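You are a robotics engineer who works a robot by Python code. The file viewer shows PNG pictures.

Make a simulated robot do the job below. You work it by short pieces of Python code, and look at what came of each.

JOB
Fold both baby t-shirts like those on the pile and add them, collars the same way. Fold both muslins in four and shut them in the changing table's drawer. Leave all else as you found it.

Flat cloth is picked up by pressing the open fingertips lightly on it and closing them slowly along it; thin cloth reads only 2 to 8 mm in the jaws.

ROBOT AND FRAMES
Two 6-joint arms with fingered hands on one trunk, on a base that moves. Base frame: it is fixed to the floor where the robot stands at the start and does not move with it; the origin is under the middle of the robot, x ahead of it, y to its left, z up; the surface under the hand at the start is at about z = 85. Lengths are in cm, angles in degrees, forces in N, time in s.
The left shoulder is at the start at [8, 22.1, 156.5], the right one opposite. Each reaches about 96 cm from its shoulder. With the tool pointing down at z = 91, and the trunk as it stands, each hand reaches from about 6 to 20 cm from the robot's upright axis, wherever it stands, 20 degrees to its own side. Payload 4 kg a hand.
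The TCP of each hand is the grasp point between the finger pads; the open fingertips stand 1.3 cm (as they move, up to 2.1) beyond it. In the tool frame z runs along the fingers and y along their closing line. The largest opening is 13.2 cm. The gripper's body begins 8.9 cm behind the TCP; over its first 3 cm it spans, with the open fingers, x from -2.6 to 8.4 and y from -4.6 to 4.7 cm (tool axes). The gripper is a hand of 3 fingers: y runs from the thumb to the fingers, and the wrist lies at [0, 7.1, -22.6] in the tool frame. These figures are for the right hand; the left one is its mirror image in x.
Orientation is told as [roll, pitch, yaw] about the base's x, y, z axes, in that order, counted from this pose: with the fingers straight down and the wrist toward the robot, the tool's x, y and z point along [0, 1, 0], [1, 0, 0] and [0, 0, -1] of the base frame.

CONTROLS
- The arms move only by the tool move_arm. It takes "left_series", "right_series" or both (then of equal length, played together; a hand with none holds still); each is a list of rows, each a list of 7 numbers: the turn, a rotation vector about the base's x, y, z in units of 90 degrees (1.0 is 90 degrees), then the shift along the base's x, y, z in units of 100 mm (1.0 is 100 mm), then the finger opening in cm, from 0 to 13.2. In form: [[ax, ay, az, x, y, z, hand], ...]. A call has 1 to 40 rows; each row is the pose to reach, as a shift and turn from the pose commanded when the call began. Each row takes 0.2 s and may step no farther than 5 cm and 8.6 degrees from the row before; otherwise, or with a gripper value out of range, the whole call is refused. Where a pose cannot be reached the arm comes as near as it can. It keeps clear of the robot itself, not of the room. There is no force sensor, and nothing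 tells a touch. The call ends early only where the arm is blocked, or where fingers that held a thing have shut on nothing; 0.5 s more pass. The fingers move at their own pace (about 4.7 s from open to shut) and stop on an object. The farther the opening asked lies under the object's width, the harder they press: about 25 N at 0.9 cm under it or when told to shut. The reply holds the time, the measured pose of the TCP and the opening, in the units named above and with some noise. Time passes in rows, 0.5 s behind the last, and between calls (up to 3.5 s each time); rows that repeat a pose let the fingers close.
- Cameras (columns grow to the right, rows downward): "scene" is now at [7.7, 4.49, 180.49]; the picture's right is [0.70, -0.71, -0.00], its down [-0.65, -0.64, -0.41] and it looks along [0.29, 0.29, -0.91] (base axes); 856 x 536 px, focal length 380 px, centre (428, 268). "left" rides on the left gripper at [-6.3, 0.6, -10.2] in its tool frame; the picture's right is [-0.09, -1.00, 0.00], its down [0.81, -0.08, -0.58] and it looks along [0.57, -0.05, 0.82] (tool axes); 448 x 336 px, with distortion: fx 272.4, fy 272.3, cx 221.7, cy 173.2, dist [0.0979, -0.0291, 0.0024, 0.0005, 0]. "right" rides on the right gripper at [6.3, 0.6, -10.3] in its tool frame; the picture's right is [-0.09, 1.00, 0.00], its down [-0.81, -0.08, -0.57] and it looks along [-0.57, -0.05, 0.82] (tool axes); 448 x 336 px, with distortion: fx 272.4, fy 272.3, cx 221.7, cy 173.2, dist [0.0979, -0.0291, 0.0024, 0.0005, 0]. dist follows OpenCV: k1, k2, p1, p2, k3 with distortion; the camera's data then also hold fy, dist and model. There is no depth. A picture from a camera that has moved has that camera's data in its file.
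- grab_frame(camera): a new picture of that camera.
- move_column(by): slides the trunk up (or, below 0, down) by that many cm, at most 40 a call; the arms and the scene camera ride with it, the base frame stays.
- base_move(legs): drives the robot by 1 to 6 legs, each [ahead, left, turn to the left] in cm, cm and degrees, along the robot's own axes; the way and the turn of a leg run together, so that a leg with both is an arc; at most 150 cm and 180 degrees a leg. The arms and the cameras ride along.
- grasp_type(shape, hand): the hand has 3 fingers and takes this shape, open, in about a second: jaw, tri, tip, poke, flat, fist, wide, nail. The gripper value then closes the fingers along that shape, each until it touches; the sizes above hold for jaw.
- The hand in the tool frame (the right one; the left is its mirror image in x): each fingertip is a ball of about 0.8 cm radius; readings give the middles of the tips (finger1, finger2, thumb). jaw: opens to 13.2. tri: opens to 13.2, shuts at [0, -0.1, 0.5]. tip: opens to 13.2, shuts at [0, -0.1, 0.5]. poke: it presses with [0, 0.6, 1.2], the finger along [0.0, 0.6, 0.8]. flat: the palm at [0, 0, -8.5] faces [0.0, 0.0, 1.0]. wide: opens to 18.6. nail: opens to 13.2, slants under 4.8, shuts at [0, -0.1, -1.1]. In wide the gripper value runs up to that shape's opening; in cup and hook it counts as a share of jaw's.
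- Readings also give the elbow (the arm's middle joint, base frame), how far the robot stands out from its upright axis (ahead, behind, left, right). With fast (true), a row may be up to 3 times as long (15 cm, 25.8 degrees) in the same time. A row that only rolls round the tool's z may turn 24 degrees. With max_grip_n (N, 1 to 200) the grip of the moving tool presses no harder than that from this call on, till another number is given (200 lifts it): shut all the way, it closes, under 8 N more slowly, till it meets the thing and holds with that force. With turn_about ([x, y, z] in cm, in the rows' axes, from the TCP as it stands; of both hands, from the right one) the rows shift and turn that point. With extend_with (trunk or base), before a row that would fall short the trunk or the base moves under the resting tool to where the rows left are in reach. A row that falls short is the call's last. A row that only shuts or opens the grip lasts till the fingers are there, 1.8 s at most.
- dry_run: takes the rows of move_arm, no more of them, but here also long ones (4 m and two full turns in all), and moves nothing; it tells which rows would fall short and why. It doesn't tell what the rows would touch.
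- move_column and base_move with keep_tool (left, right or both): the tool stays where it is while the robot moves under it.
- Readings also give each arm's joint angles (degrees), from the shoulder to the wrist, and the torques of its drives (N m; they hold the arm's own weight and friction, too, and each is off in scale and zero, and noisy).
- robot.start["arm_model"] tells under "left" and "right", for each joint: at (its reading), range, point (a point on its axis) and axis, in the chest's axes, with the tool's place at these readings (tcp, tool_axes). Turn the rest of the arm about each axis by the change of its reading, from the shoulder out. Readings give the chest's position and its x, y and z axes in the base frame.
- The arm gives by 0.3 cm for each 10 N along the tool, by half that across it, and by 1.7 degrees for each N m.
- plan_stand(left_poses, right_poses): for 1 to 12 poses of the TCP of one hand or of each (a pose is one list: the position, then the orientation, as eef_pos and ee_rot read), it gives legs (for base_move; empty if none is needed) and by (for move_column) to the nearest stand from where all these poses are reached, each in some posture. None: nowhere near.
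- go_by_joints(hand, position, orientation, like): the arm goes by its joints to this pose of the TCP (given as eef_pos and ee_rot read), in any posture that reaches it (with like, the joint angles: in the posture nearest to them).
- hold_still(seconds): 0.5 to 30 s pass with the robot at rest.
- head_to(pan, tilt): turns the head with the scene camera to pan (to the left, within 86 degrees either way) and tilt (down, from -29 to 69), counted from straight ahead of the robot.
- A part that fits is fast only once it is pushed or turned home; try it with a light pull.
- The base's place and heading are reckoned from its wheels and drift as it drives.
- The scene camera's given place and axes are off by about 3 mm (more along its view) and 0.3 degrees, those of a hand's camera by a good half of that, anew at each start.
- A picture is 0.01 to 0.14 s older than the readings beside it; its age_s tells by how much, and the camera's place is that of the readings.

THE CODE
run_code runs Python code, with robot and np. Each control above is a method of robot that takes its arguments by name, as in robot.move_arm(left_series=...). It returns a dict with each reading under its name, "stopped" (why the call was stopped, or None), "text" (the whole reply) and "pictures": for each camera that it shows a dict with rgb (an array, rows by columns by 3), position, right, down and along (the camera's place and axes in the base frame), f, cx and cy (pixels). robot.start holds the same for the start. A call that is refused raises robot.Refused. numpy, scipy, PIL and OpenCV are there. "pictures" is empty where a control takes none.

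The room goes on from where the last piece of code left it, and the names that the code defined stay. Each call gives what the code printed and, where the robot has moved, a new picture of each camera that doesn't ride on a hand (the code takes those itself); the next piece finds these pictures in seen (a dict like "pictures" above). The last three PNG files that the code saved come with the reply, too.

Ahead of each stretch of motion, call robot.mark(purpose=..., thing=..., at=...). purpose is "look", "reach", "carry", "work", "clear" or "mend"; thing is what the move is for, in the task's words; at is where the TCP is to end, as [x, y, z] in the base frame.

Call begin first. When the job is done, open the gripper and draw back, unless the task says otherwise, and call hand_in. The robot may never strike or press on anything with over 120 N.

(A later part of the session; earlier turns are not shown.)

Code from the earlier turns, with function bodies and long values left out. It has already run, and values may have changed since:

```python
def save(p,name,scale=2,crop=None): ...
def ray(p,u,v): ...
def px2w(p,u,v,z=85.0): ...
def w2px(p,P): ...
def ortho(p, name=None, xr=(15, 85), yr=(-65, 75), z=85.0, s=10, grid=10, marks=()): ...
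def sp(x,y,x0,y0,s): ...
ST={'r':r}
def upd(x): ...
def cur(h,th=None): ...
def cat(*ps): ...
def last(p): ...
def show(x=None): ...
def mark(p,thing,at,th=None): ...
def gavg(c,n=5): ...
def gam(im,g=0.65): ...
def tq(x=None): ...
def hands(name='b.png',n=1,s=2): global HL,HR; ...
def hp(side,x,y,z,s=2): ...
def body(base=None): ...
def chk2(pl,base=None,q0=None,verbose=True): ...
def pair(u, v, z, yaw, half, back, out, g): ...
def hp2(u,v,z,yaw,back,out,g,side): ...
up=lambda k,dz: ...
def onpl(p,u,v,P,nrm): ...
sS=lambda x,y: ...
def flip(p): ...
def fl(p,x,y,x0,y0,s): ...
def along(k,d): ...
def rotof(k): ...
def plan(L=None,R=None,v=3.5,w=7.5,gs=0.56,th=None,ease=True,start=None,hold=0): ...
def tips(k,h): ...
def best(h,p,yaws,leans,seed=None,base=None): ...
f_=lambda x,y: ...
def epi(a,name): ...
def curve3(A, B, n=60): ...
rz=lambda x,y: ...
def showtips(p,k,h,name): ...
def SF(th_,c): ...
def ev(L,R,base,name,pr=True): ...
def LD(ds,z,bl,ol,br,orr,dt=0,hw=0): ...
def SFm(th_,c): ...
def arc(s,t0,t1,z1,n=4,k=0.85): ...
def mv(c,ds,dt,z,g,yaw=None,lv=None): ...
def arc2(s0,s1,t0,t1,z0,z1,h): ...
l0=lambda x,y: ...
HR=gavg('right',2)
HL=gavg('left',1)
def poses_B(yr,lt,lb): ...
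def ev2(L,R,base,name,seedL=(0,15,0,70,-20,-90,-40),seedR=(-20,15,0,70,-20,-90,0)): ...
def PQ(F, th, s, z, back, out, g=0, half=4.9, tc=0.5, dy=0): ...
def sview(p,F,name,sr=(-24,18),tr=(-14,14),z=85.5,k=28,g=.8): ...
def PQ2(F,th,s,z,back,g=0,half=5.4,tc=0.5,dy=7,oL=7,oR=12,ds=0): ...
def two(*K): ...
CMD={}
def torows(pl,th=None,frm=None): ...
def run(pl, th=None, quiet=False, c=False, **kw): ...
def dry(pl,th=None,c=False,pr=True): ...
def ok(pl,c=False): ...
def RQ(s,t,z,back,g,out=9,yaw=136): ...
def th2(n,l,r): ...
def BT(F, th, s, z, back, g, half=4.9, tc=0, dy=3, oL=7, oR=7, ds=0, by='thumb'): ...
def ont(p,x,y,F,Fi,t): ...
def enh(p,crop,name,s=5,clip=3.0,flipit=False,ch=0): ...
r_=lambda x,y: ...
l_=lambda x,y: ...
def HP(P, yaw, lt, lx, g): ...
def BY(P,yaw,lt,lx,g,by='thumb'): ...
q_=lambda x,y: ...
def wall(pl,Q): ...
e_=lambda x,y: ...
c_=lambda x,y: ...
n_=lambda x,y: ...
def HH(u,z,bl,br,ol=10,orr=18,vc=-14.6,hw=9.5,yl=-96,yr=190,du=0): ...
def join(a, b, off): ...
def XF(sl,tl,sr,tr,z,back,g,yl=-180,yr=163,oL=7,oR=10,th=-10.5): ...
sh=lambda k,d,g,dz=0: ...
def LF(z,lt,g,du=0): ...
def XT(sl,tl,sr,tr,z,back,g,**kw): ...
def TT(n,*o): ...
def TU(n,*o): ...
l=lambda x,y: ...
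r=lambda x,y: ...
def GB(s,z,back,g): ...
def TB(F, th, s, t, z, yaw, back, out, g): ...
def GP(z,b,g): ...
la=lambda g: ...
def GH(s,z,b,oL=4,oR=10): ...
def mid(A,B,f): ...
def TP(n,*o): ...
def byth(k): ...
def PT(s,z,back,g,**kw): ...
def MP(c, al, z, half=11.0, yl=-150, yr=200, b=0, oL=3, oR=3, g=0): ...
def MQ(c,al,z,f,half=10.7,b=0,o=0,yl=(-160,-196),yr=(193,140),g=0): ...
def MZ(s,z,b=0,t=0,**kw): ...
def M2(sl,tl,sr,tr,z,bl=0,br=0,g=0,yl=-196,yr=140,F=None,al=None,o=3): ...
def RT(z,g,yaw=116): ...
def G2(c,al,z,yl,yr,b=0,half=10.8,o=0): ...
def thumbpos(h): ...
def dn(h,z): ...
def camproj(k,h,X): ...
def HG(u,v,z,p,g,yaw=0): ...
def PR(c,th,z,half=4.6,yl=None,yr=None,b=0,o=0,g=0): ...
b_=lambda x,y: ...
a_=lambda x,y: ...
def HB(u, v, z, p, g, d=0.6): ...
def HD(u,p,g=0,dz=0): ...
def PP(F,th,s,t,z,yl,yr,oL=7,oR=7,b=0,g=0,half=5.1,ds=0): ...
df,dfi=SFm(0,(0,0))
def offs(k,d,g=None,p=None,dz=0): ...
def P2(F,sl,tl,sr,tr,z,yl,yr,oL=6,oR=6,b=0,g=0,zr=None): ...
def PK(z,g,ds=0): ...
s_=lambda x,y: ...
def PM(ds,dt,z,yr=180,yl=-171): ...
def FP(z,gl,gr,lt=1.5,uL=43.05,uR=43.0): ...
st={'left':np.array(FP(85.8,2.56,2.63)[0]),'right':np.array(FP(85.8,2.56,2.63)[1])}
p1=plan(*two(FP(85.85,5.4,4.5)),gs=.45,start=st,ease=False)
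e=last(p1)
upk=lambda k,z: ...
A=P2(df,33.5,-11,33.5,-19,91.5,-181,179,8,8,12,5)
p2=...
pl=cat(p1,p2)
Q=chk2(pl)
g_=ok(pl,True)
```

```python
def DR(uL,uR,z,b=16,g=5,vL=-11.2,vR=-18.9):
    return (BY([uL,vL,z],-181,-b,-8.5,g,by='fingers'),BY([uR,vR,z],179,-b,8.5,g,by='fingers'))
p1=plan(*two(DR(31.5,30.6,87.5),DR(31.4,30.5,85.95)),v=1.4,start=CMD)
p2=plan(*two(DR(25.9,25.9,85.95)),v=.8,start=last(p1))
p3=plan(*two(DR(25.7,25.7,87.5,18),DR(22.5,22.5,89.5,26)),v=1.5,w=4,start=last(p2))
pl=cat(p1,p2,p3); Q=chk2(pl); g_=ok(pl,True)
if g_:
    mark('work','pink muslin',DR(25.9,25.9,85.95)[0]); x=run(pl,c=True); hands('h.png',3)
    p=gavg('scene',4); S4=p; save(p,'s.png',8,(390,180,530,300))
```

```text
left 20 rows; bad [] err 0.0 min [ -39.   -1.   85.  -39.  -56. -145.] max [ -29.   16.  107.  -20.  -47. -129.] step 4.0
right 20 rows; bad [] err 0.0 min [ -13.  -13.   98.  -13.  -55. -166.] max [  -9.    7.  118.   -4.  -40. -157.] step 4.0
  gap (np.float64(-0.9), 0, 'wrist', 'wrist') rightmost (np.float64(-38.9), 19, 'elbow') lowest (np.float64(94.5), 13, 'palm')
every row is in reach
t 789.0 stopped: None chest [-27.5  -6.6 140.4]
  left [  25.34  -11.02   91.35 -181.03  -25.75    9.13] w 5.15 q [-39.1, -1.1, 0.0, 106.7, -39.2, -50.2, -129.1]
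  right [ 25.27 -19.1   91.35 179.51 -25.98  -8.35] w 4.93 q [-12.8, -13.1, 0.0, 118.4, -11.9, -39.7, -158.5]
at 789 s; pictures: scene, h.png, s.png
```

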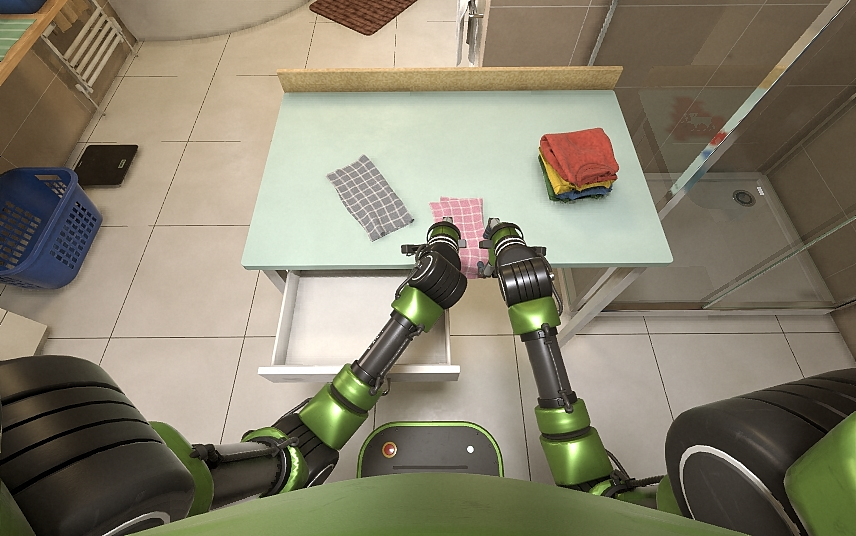

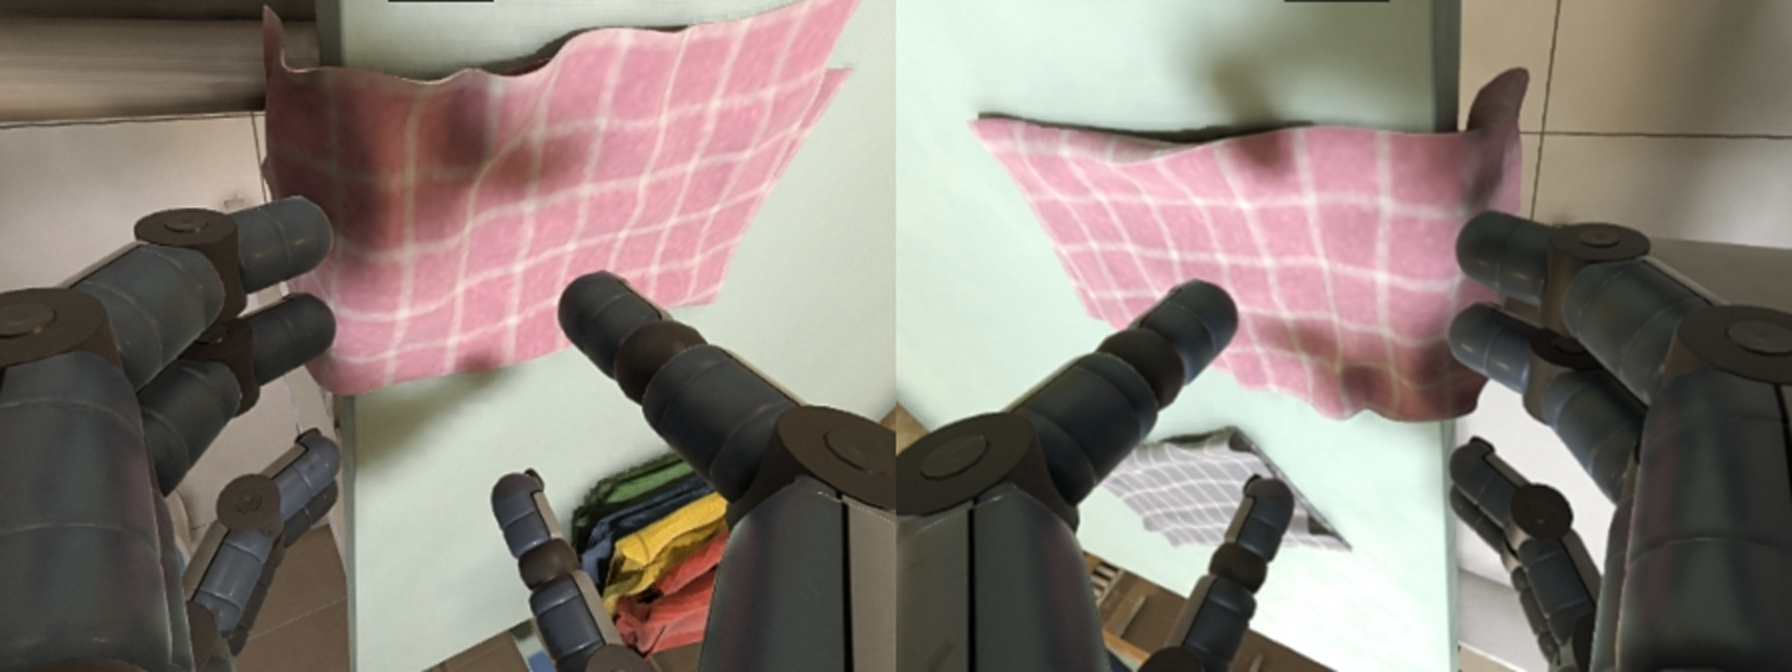

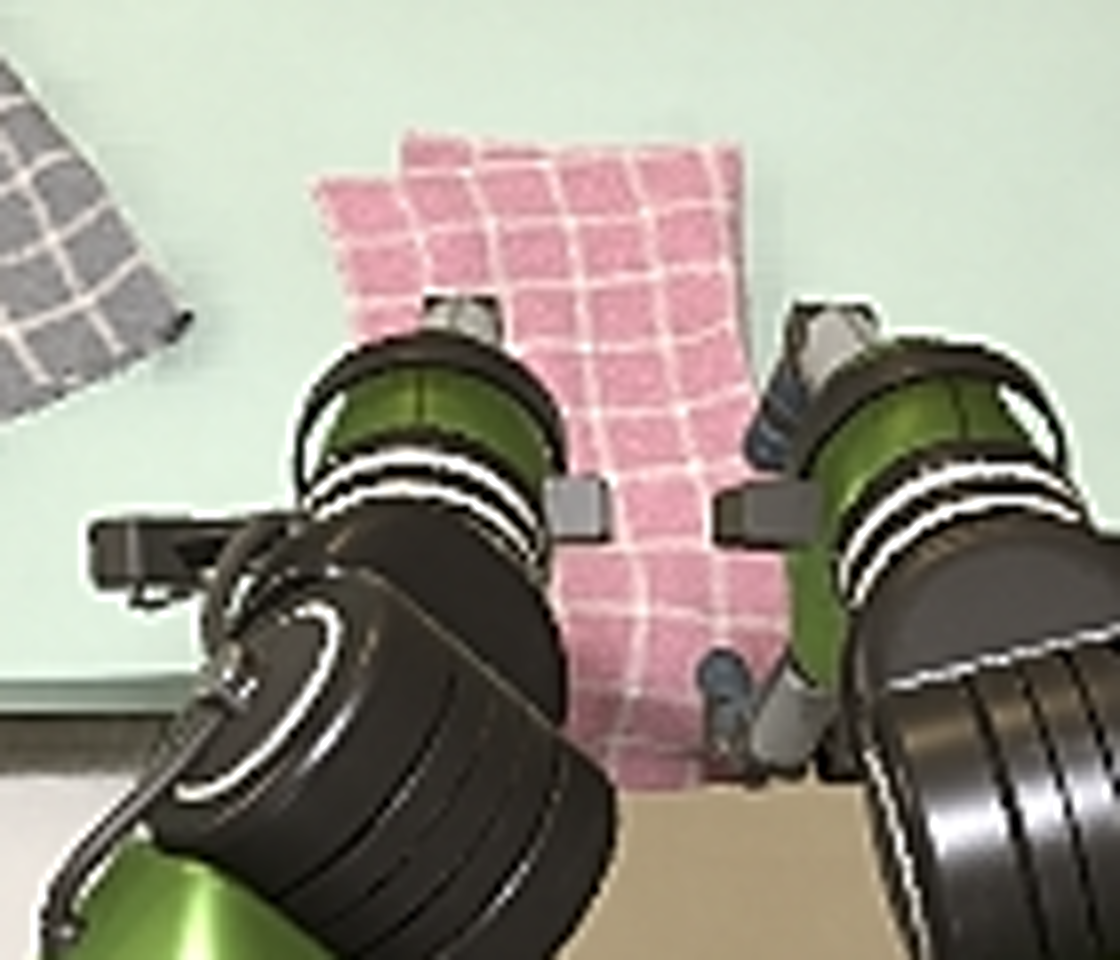

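```python
def EP(u,z,b,g,vL=-10.6,vR=-19.2,yl=-181,yr=180,o=8): return P2(df,u,vL,u,vR,z,yl,yr,o,o,b,g)
K=[EP(20.5,89.7,38,5),EP(17,86.5,50,5)]
pl=plan(*two(*K),v=2,w=4,start=CMD); Q=chk2(pl); print(Q['right'].round()); g_=ok(pl,True)
if g_:
    mark('reach','pink muslin',K[-1][0]); x=run(pl,c=True); hands('h.png',3)
    p=gavg('scene',4); S4=p; save(p,'s.png',8,(390,180,530,300))
```

```text
left 8 rows; bad [] err 0.0 min [ -57.  -15.   98.  -95.  -53. -126.] max [-40.  -3. 108. -43. -46. -74.] step 9.0
right 8 rows; bad [] err 0.0 min [ -26.  -31.  109. -117.  -37. -155.] max [-14. -15. 119. -15. -18. -54.] step 25.0
  gap (np.float64(-0.3), 0, 'wrist', 'wrist') rightmost (np.float64(-44.6), 7, 'elbow') lowest (999,)
[[ -14.  -15.    0.  119.  -15.  -37. -155.]
 [ -15.  -19.    0.  119.  -22.  -31. -150.]
 [ -17.  -23.    0.  119.  -32.  -25. -140.]
 [ -19.  -26.    0.  118.  -49.  -20. -123.]
 [ -21.  -28.    0.  116.  -73.  -18.  -98.]
 [ -23.  -30.    0.  113.  -99.  -20.  -72.]
 [ -25.  -31.    0.  110. -112.  -24.  -59.]
 [ -26.  -31.    0.  109. -117.  -26.  -54.]]
every row is in reach
t 791.2 stopped: None chest [-27.6  -6.6 140.4]
  left [  16.94  -10.56   86.53 -180.82  -49.92    8.78] w 5.15 q [-57.8, -14.6, 0.0, 98.0, -95.3, -53.6, -74.5]
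  right [ 16.99 -19.2   86.53 180.19 -50.1   -8.  ] w 4.93 q [-25.2, -31.5, 0.0, 109.1, -118.6, -25.5, -52.2]
at 791 s; pictures: scene, h.png, s.png
```

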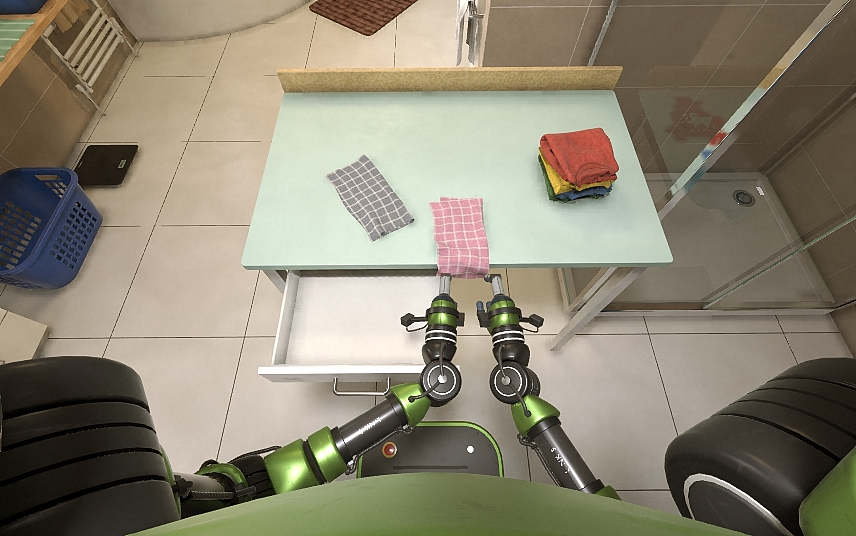

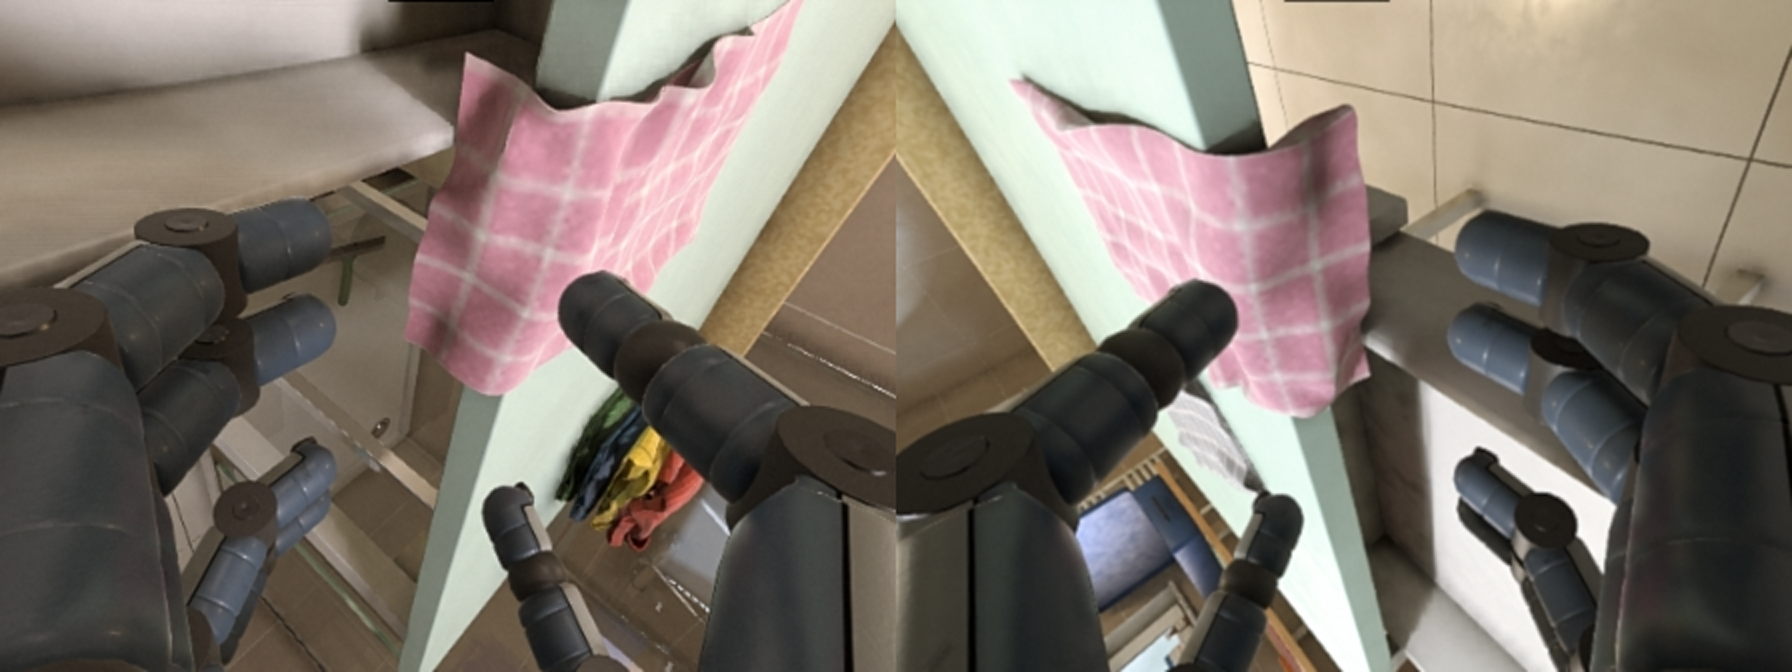

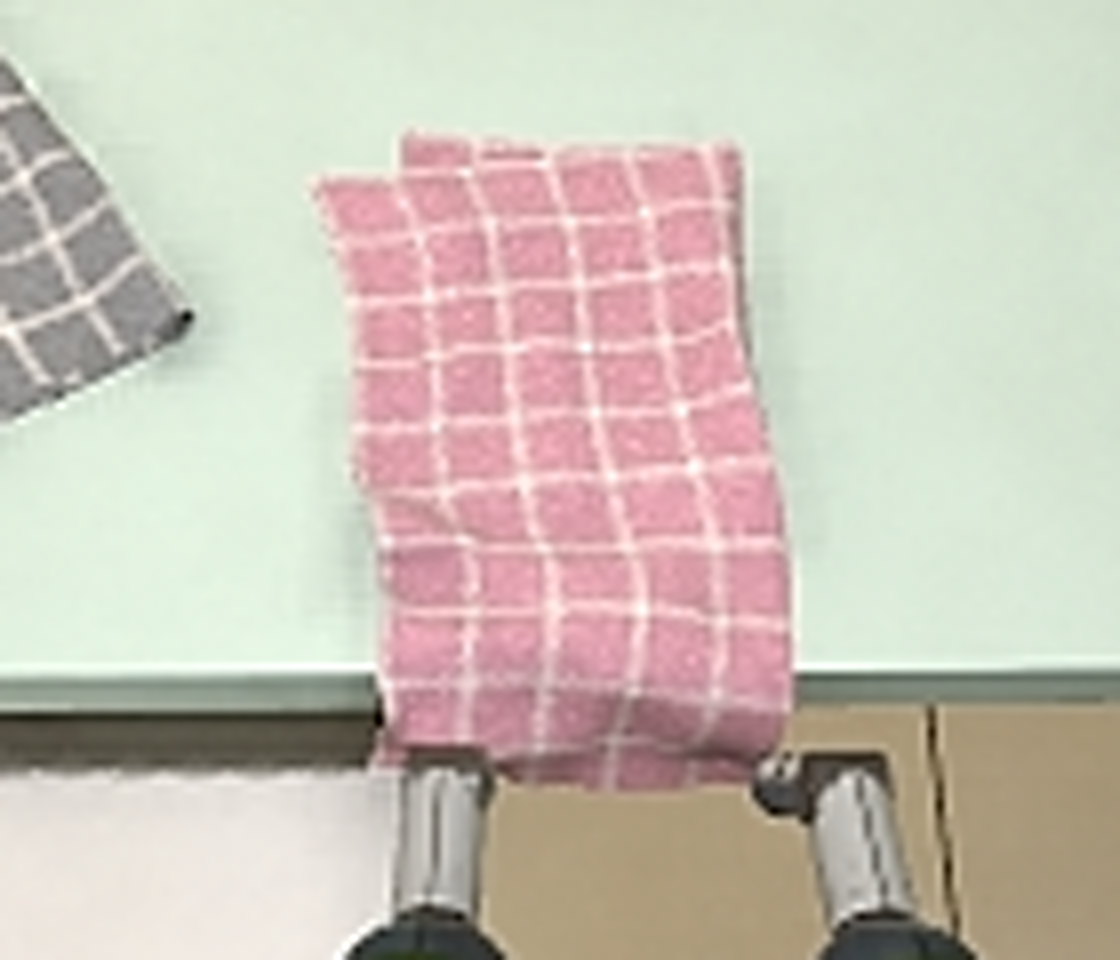

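```python
TU('top corner',l(468,53),r(1368,377)); TU('fold corner',l(407,340),r(1352,107)); TU('line1 end',l(448,160),r(1360,335)); TU('line2 end',l(429,218),r(1369,290)); TU('line3 end',l(414,262),r(1368,243))
TU('wall top at table',l(452,132),r(1372,345))
save(gam(HL['rgb'],.7),'a.png',7,(190,0,400,130)); save(gam(HR['rgb'],.7),'b.png',6,(130,30,290,230))
```

```text
top corner [24.2 -7.8 80.7] [array([0.2, 0.1]), array([ 0.2, -0. ])]
fold corner [ 24.  -20.3  79.9] [array([-0.4, -0. ]), array([-0.5,  0.1])]
line1 end [ 23.8 -11.   81. ] [array([1.5, 0.3]), array([ 1.2, -0.2])]
line2 end [ 23.5 -13.3  80.6] [array([-0.5, -0.1]), array([-0.4,  0.1])]
line3 end [ 23.4 -15.4  80.3] [array([0.5, 0.1]), array([ 0.6, -0.1])]
wall top at table [ 23.8 -10.1  80.7] [array([-1.9, -0.3]), array([-1.3,  0.2])]
at 791 s; pictures: a.png, b.png
```

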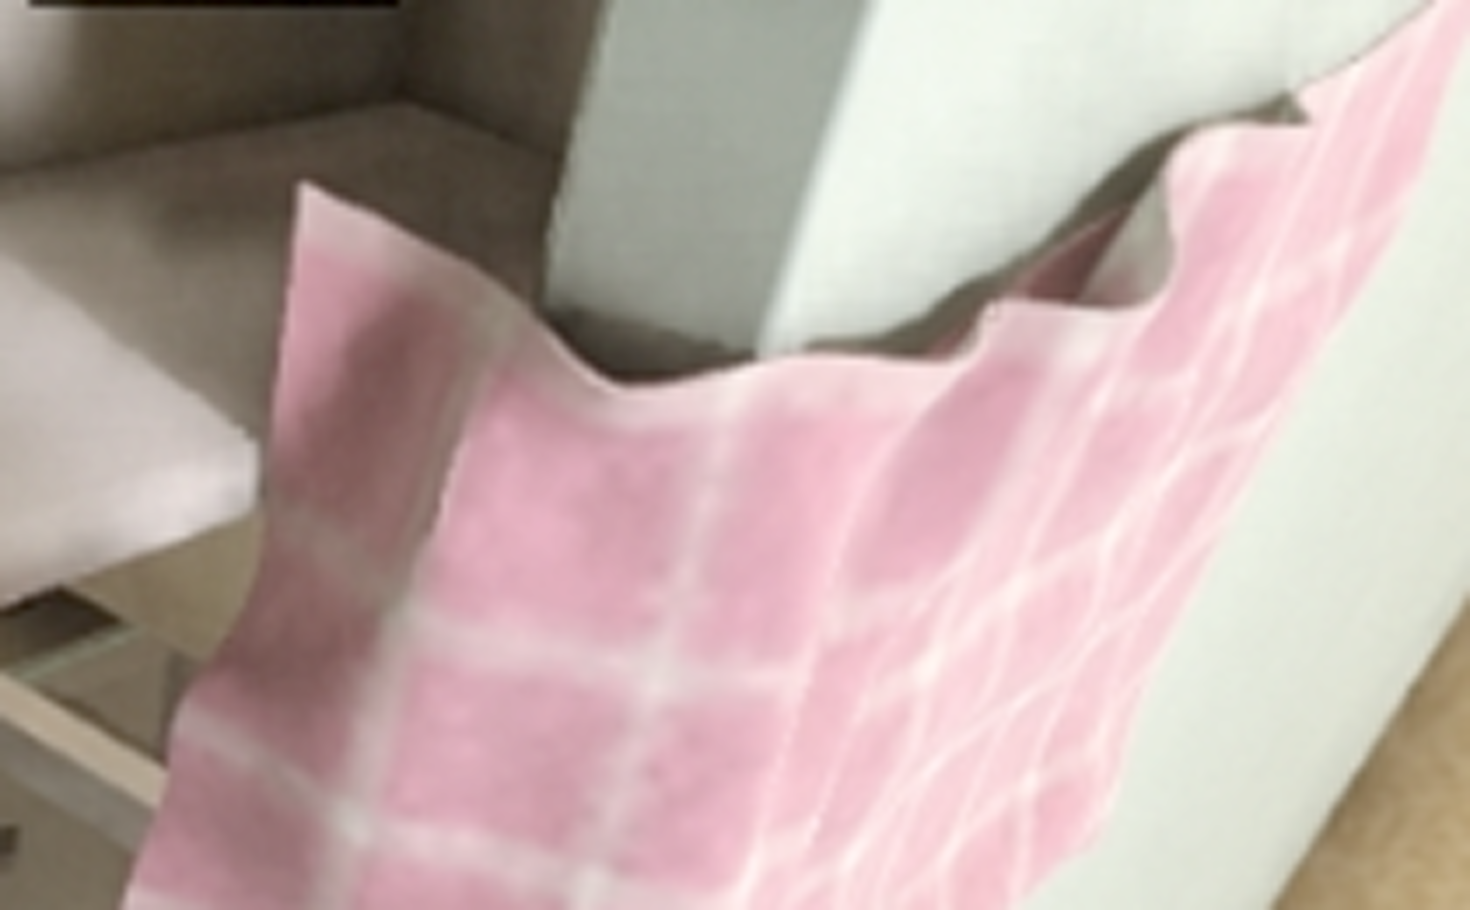

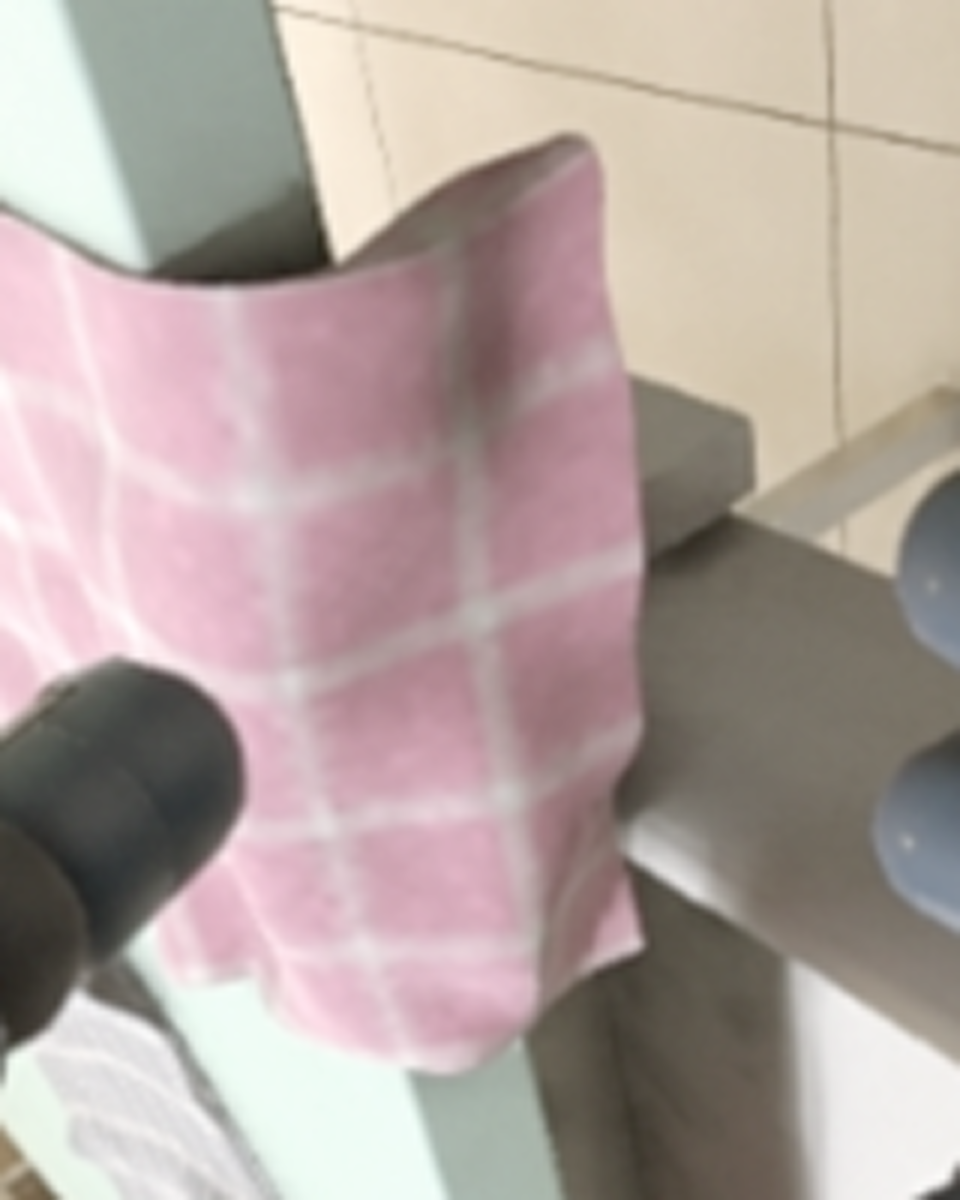

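```python
def FT(h,u,v,z,b,g,o=8,by='fingers',yaw=None):
    return BY([u,v,z],(-180 if h=='left' else 180) if yaw is None else yaw,-b,-o if h=='left' else o,g,by=by)
r0=FT('right',32,-16.3,87.2,52,9.1,3,'thumb'); print(np.round(r0,1),tips(r0,'right').tolist())
KR=[FT('right',23.5,-17.6,87.9,51,8.0,5,'thumb'),FT('right',27.5,-16.6,87.4,52,9.1,3,'thumb'),r0]
for k in KR: print(tips(k,'right').tolist())
KL=[[16,-6,86.5,-180,-50,8,6.5],[16,-4.5,86.5,-180,-50,8,7.5],[16,-4.5,86.5,-180,-50,8,8]]
p1=plan(KL,KR,v=2,w=4,start=CMD)
p2=plan([KL[-1]],[FT('right',32,-16.3,85.9,52,9.1,3,'thumb')],v=.7,start=last(p1))
p3=plan([KL[-1]],[FT('right',32,-22.8,85.9,52,9.1,3,'thumb')],v=.9,start=last(p2))
p4=plan([KL[-1]],[FT('right',32,-22.8,87.2,52,9.1,3,'thumb')],v=.9,start=last(p3))
pl=cat(p1,p2,p3,p4); Q=chk2(pl); g_=ok(pl,True)
if g_:
    mark('work','pink muslin',last(p3)['right']); x=run(pl,c=True); hands('h.png',3)
    p=gavg('scene',4); S4=p; save(p,'s.png',8,(400,180,540,300))
```

```text
[ 28.4 -16.2  83.2 180.  -52.   -3.    9.1] [[25.5, -17.3, 78.6], [25.4, -14.9, 78.7], [32.0, -16.3, 87.2]]
[[17.5, -18.4, 80.3], [17.5, -16.0, 80.4], [23.5, -17.6, 87.9]]
[[21.0, -17.6, 78.8], [20.9, -15.2, 78.9], [27.5, -16.6, 87.4]]
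[[25.5, -17.3, 78.6], [25.4, -14.9, 78.7], [32.0, -16.3, 87.2]]
left 25 rows; bad [] err 0.0 min [-57. -22.  98. -98. -53. -74.] max [-51. -15. 104. -95. -48. -71.] step 1.0
right 25 rows; bad [] err 0.0 min [ -29.  -31.   86. -149.  -31.  -57.] max [ -11.  -11.  108. -116.  -19.  -27.] step 4.0
  gap (np.float64(1.0), 0, 'box', 'box') rightmost (np.float64(-44.6), 0, 'elbow') lowest (999,)
every row is in reach
t 796.7 stopped: None chest [-27.5  -6.6 140.4]
  left [  16.01   -4.47   86.5  -179.84  -49.86    8.03] w 7.78 q [-52.1, -22.3, 0.0, 103.9, -97.6, -49.1, -71.5]
  right [ 28.35 -22.71  83.18 180.09 -51.93  -3.14] w 9.04 q [-10.5, -15.3, 0.0, 91.8, -147.6, -18.2, -28.8]
at 797 s; pictures: scene, h.png, s.png
```

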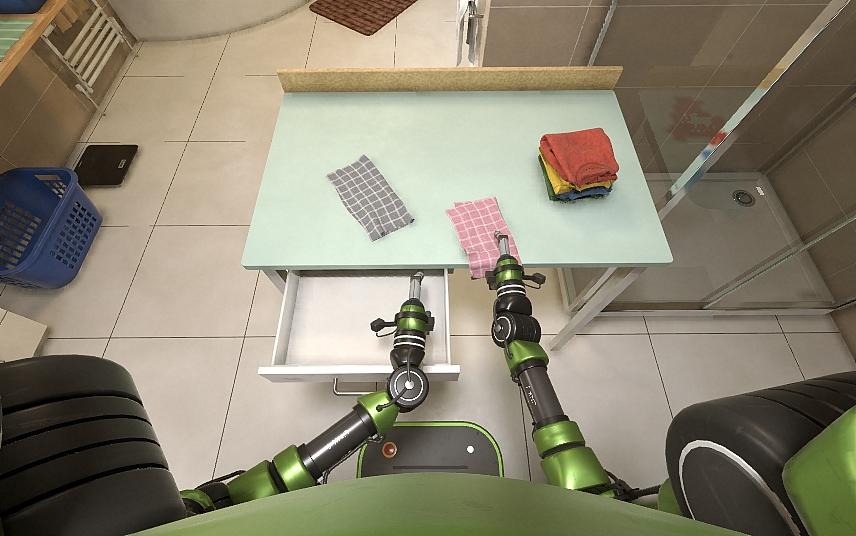

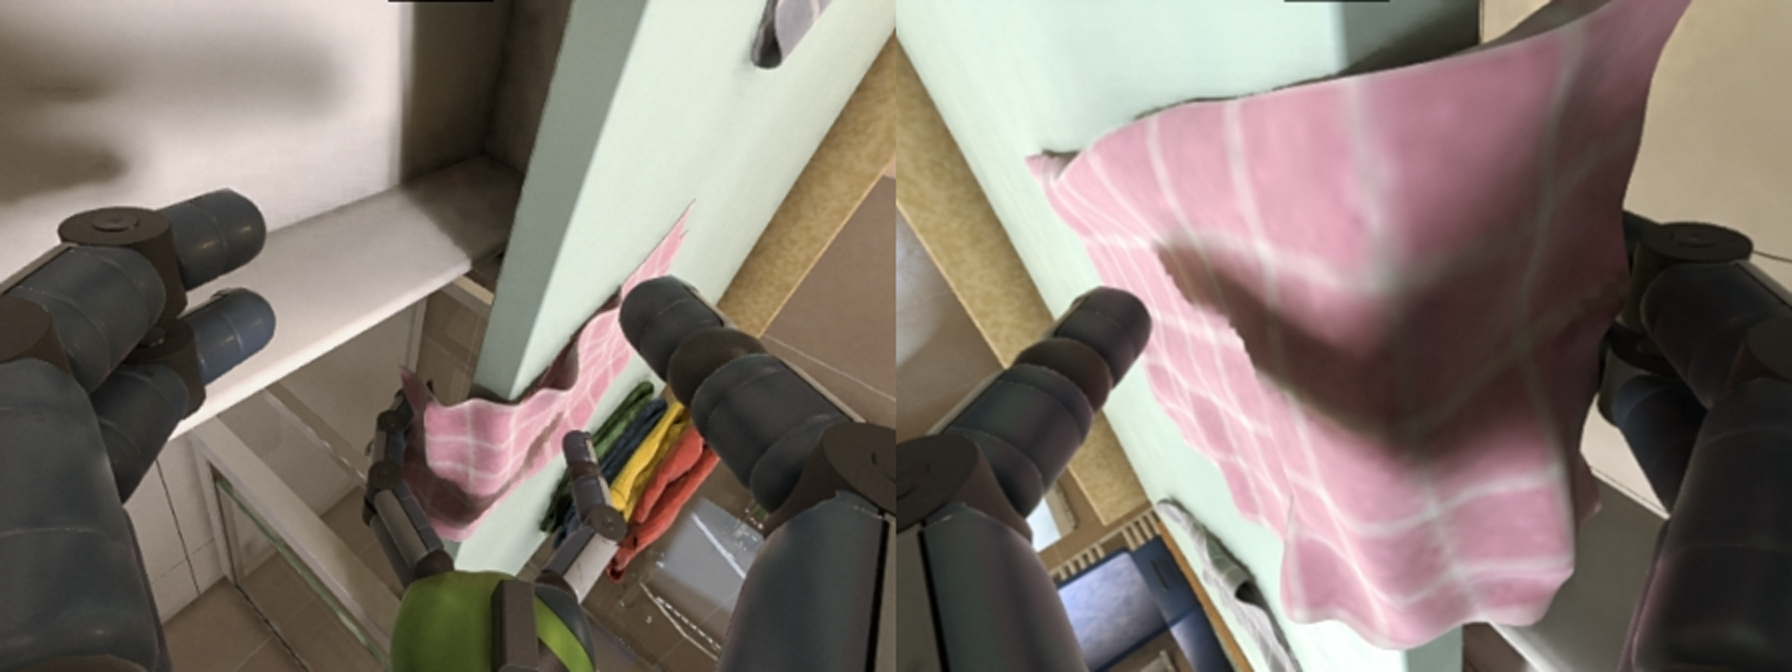

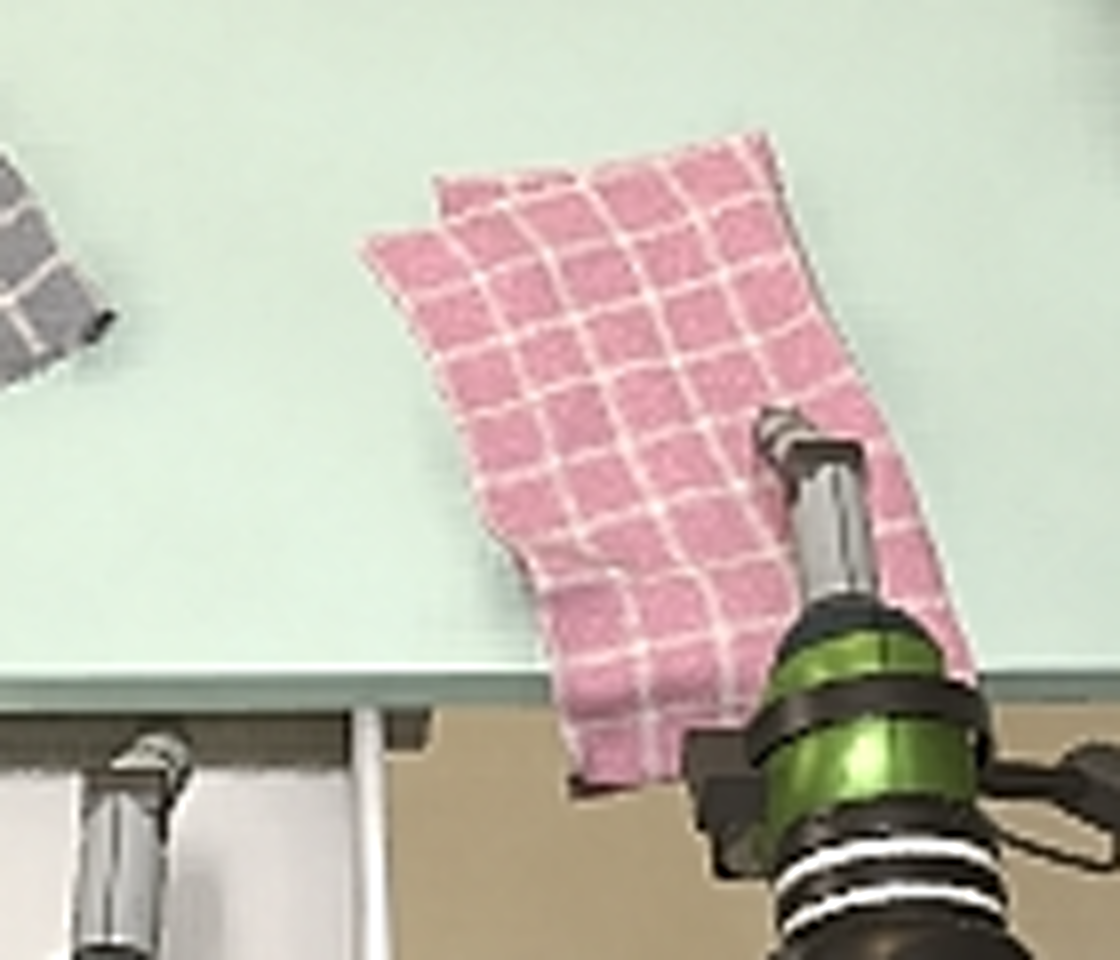

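```python
s_=lambda x,y:(S4,*sp(x,y,400,180,8))
TU('top corner',l(402,368),s_(570,797)); TU('side edge bend',l(428,403),s_(574,765)); TU('corner R',l(402,368),r(1600,505))
print('fold at edge',px2w(S4,*sp(975,672,400,180,8),85.6).round(1),'open at edge',px2w(S4,*sp(553,680,400,180,8),85.5).round(1))
for px in((1690,2),(1640,130),(1622,215),(1600,330),(1583,440)):
    d=ray(HR,*sp(px[0]-896,px[1],0,0,2)); o=np.array(HR['position']); print(px,(o+d*(23.8-o[0])/d[0]).round(1))
save(gam(HL['rgb'],.7),'a.png',9,(170,150,310,280))
for dv in(0,-6,-9):
    K=[(FT('left',25.3,-20,78.3,52,9.1,9),FT('right',25.3,-27.3,78.6,52,9.1,9)),(FT('left',22,-20,84.3,52,0,9),FT('right',22,-27.3,84.3,52,0,9)),(FT('left',24,-17,95,45,0,9),FT('right',24,-24.3,95,45,0,9)),(FT('left',25,-8,105,25,0,9),FT('right',25,-15.3,105,25,0,9)),(FT('left',10,3,102,15,0,9),FT('right',10,-4.3,102,15,0,9)),(FT('left',10,3,77,5,0,9),FT('right',10,-4.3,77,5,0,9))]
    Q=ev2(*two(*K),(0,dv,0,0),str(dv),ST['r']['left_joint angles'],ST['r']['right_joint angles']); print('    j5',Q['left'][:,4].round(),Q['right'][:,4].round())
```

```text
top corner [ 24.1 -17.1  79.1] [array([ 0.2, -0.1]), array([0. , 0.1])]
side edge bend [ 23.6 -17.   81.8] [array([ 2.6, -1.5]), array([0.5, 1.1])]
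corner R [ 23.8 -16.9  79.2] [array([-0.8,  0.1]), array([-1.8, -0. ])]
fold at edge [ 25.1 -28.5  85.6] open at edge [ 24.9 -15.9  85.5]
(1690, 2) [ 23.8 -28.1  80.7]
(1640, 130) [ 23.8 -26.8  81.2]
(1622, 215) [ 23.8 -25.6  81.1]
(1600, 330) [ 23.8 -23.4  81. ]
(1583, 440) [ 23.8 -20.5  80.7]
0 errL [0.0, 0.0, 0.0, 0.0, 1.1, 0.0] errR [17.9, 22.0, 6.0, 0.0, 0.0, 0.0]
    gap [(1.6, 'wri', 'wri'), (3.1, 'wri', 'wri'), (-0.0, 'box', 'box'), (-1.2, 'wri', 'wri'), (-0.8, 'wri', 'wri'), (0.3, 'wri', 'wri')]
    j6 [-50. -56. -50. -70. -75. -44.] [-20. -25.  15. -68. -85. -54.] j7 [ -59.  -68. -102. -148. -154. -149.] [  40.   48.    6. -160. -138. -122.]
    j5 [-107. -100.  -73.  -27.  -16.  -13.] [-164. -164. -164.  -13.  -34.  -30.]
-6 errL [0.0, 0.0, 0.0, 0.0, 3.0, 0.0] errR [0.0, 0.0, 0.0, 0.0, 0.0, 0.0]
    gap [(-0.3, 'wri', 'wri'), (-0.3, 'wri', 'wri'), (-0.1, 'wri', 'wri'), (-1.2, 'wri', 'wri'), (-0.6, 'wri', 'wri'), (0.3, 'box', 'box')]
    j6 [-45. -51. -44. -69. -72. -41.] [-17. -18. -21. -70. -88. -58.] j7 [ -59.  -68. -105. -155. -168. -170.] [ -13.  -25. -129. -152. -134. -115.]
    j5 [-109. -101.  -69.  -19.   -1.    2.] [-159. -146.  -44.  -22.  -39.  -34.]
-9 errL [0.0, 0.0, 0.0, 0.0, 3.5, 3.8] errR [0.0, 0.0, 0.0, 0.0, 0.0, 0.0]
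    gap [(-0.1, 'wri', 'wri'), (-0.2, 'box', 'box'), (-0.0, 'box', 'box'), (-1.2, 'wri', 'wri'), (-0.4, 'wri', 'wri'), (0.6, 'box', 'box')]
    j6 [-41. -47. -41. -68. -72. -42.] [-20. -23. -26. -70. -89. -60.] j7 [ -58.  -67. -107. -159. -172. -172.] [ -30.  -42. -120. -149. -132. -112.]
    j5 [-110. -102.  -67.  -14.    6.   11.] [-141. -128.  -54.  -26.  -41.  -36.]
at 797 s; pictures: a.png
```

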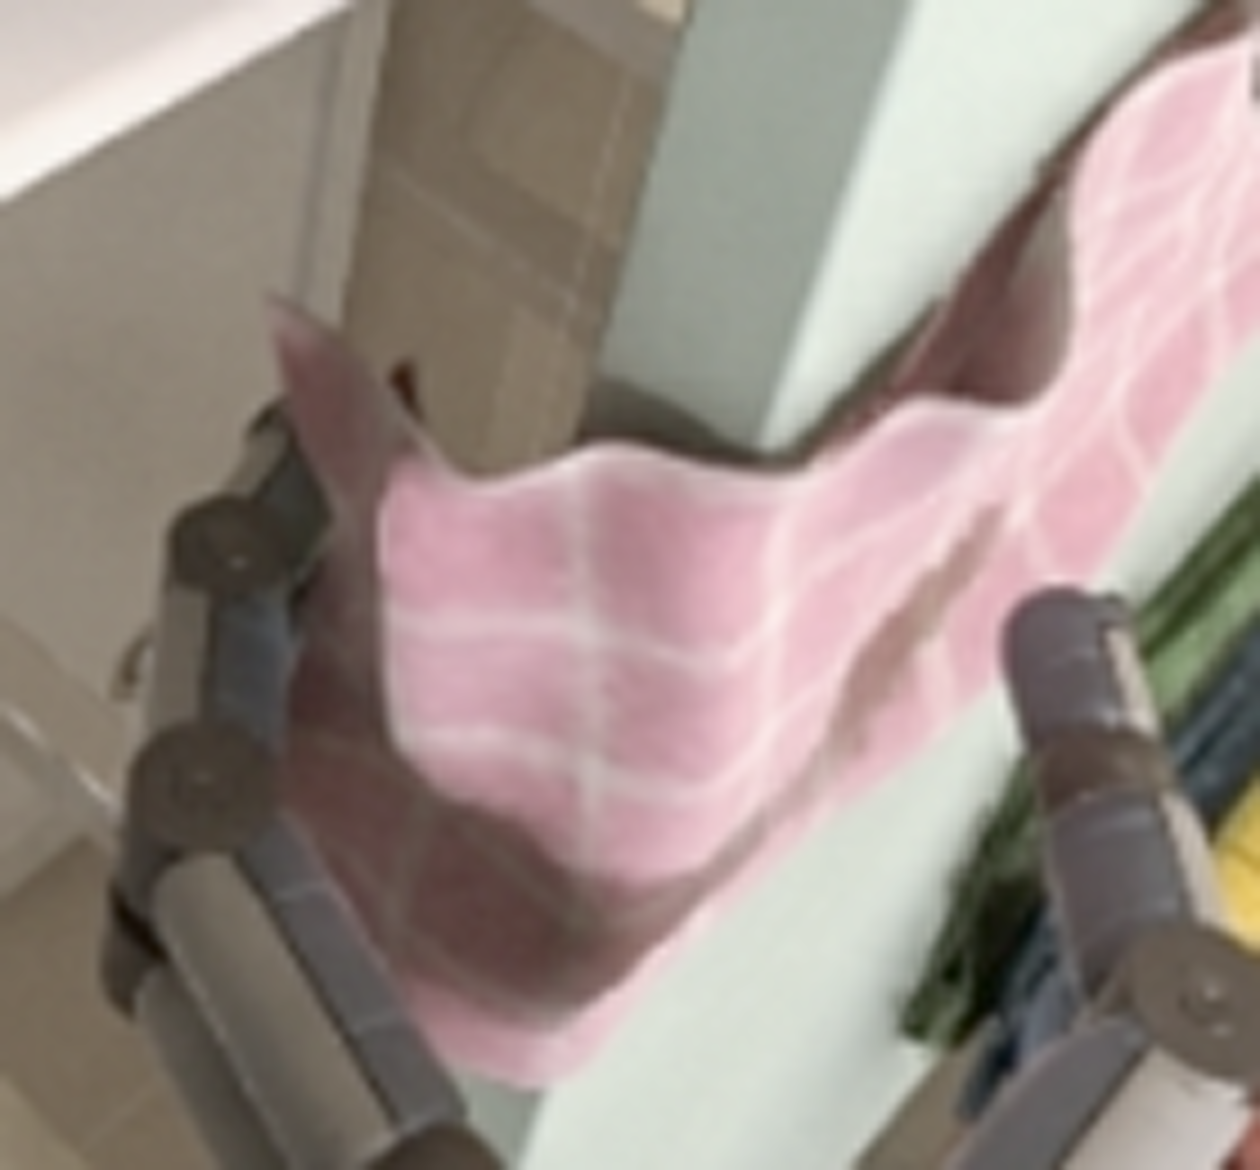

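```python
d=ray(HL,*sp(403,368,170,150,9)); o=np.array(HL['position'])
for vv in(-18,-20,-22): print((o+d*(vv-o[1])/d[1]).round(1))
mark('reach','pink muslin',[28,-20,82])
x=upd(robot.base_move(legs=[[0,-9,0]],keep_tool='both')); show(x)
for h in('left','right'): CMD[h]=np.array(cur(h))
KL=[FT('left',14.5,-12,84.2,53,8.6,8),FT('left',16,-18.6,81.5,57,9.4,9),FT('left',19.5,-19.8,77.2,60,9.6,9),FT('left',23,-19.8,76.9,60,9.6,9),FT('left',26.6,-19.8,76.9,60,9.6,9)]
KR=[FT('right',22.5,-24,78.3,54,9.3,5),FT('right',20.5,-26.8,77.6,58,9.6,8),FT('right',20.8,-27.2,77,60,9.6,9),FT('right',23.2,-27.2,76.9,60,9.6,9),FT('right',26.6,-27.2,76.9,60,9.6,9)]
for k in KR: print(tips(k,'right').tolist())
pl=plan(KL,KR,v=1.9,w=4,start=CMD); Q=chk2(pl); g_=ok(pl,True)
if g_:
    x=run(pl,c=True); hands('h.png',3)
    p=gavg('scene',4); S4=p; save(p,'s.png',8,(380,180,520,300))
```

```text
[ 25.2 -18.   80.2]
[ 26.8 -20.   79.1]
[ 28.5 -22.   78. ]
t 799.5 stopped: None chest [-27.5 -15.3 140.4]
  left [  16.02   -4.22   86.45 -179.74  -49.88    7.94] w 7.78 q [-32.3, -31.3, 0.0, 109.1, -111.3, -31.1, -58.5]
  right [ 28.39 -22.4   83.19 180.19 -51.93  -3.23] w 9.04 q [-28.3, -10.8, 0.0, 87.9, -116.8, -31.0, -57.9]
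[[22.5, -25.2, 78.2], [22.5, -22.8, 78.4], [28.8, -24.4, 87.2]]
[[20.6, -28.0, 77.5], [20.4, -25.6, 77.7], [26.4, -27.5, 87.1]]
[[20.9, -28.4, 76.8], [20.7, -26.0, 77.2], [26.3, -28.1, 86.7]]
[[23.3, -28.4, 76.7], [23.1, -26.0, 77.1], [28.7, -28.1, 86.6]]
[[26.7, -28.4, 76.7], [26.5, -26.0, 77.1], [32.1, -28.1, 86.6]]
left 17 rows; bad [] err 0.0 min [ -55.  -30.   67. -126.  -57.  -69.] max [ -33.    1.  109. -102.  -32.  -43.] step 6.0
right 17 rows; bad [] err 0.0 min [ -28.  -20.   80. -156.  -37.  -58.] max [ -16.  -11.   90. -117.  -31.  -15.] step 6.0
  gap (np.float64(-1.1), 15, 'wrist', 'wrist') rightmost (np.float64(-49.9), 7, 'elbow') lowest (999,)
every row is in reach
t 803.4 stopped: None chest [-27.3 -15.5 140.4]
  left [  28.96  -19.37   81.95 -180.23  -59.77    8.91] w 9.4 q [-43.2, 0.8, 0.0, 68.0, -125.0, -50.0, -43.6]
  right [ 28.99 -27.78  81.95 179.83 -59.96  -8.78] w 9.54 q [-15.8, -12.2, 0.0, 80.9, -156.0, -34.2, -15.1]
at 803 s; pictures: scene, h.png, s.png
```

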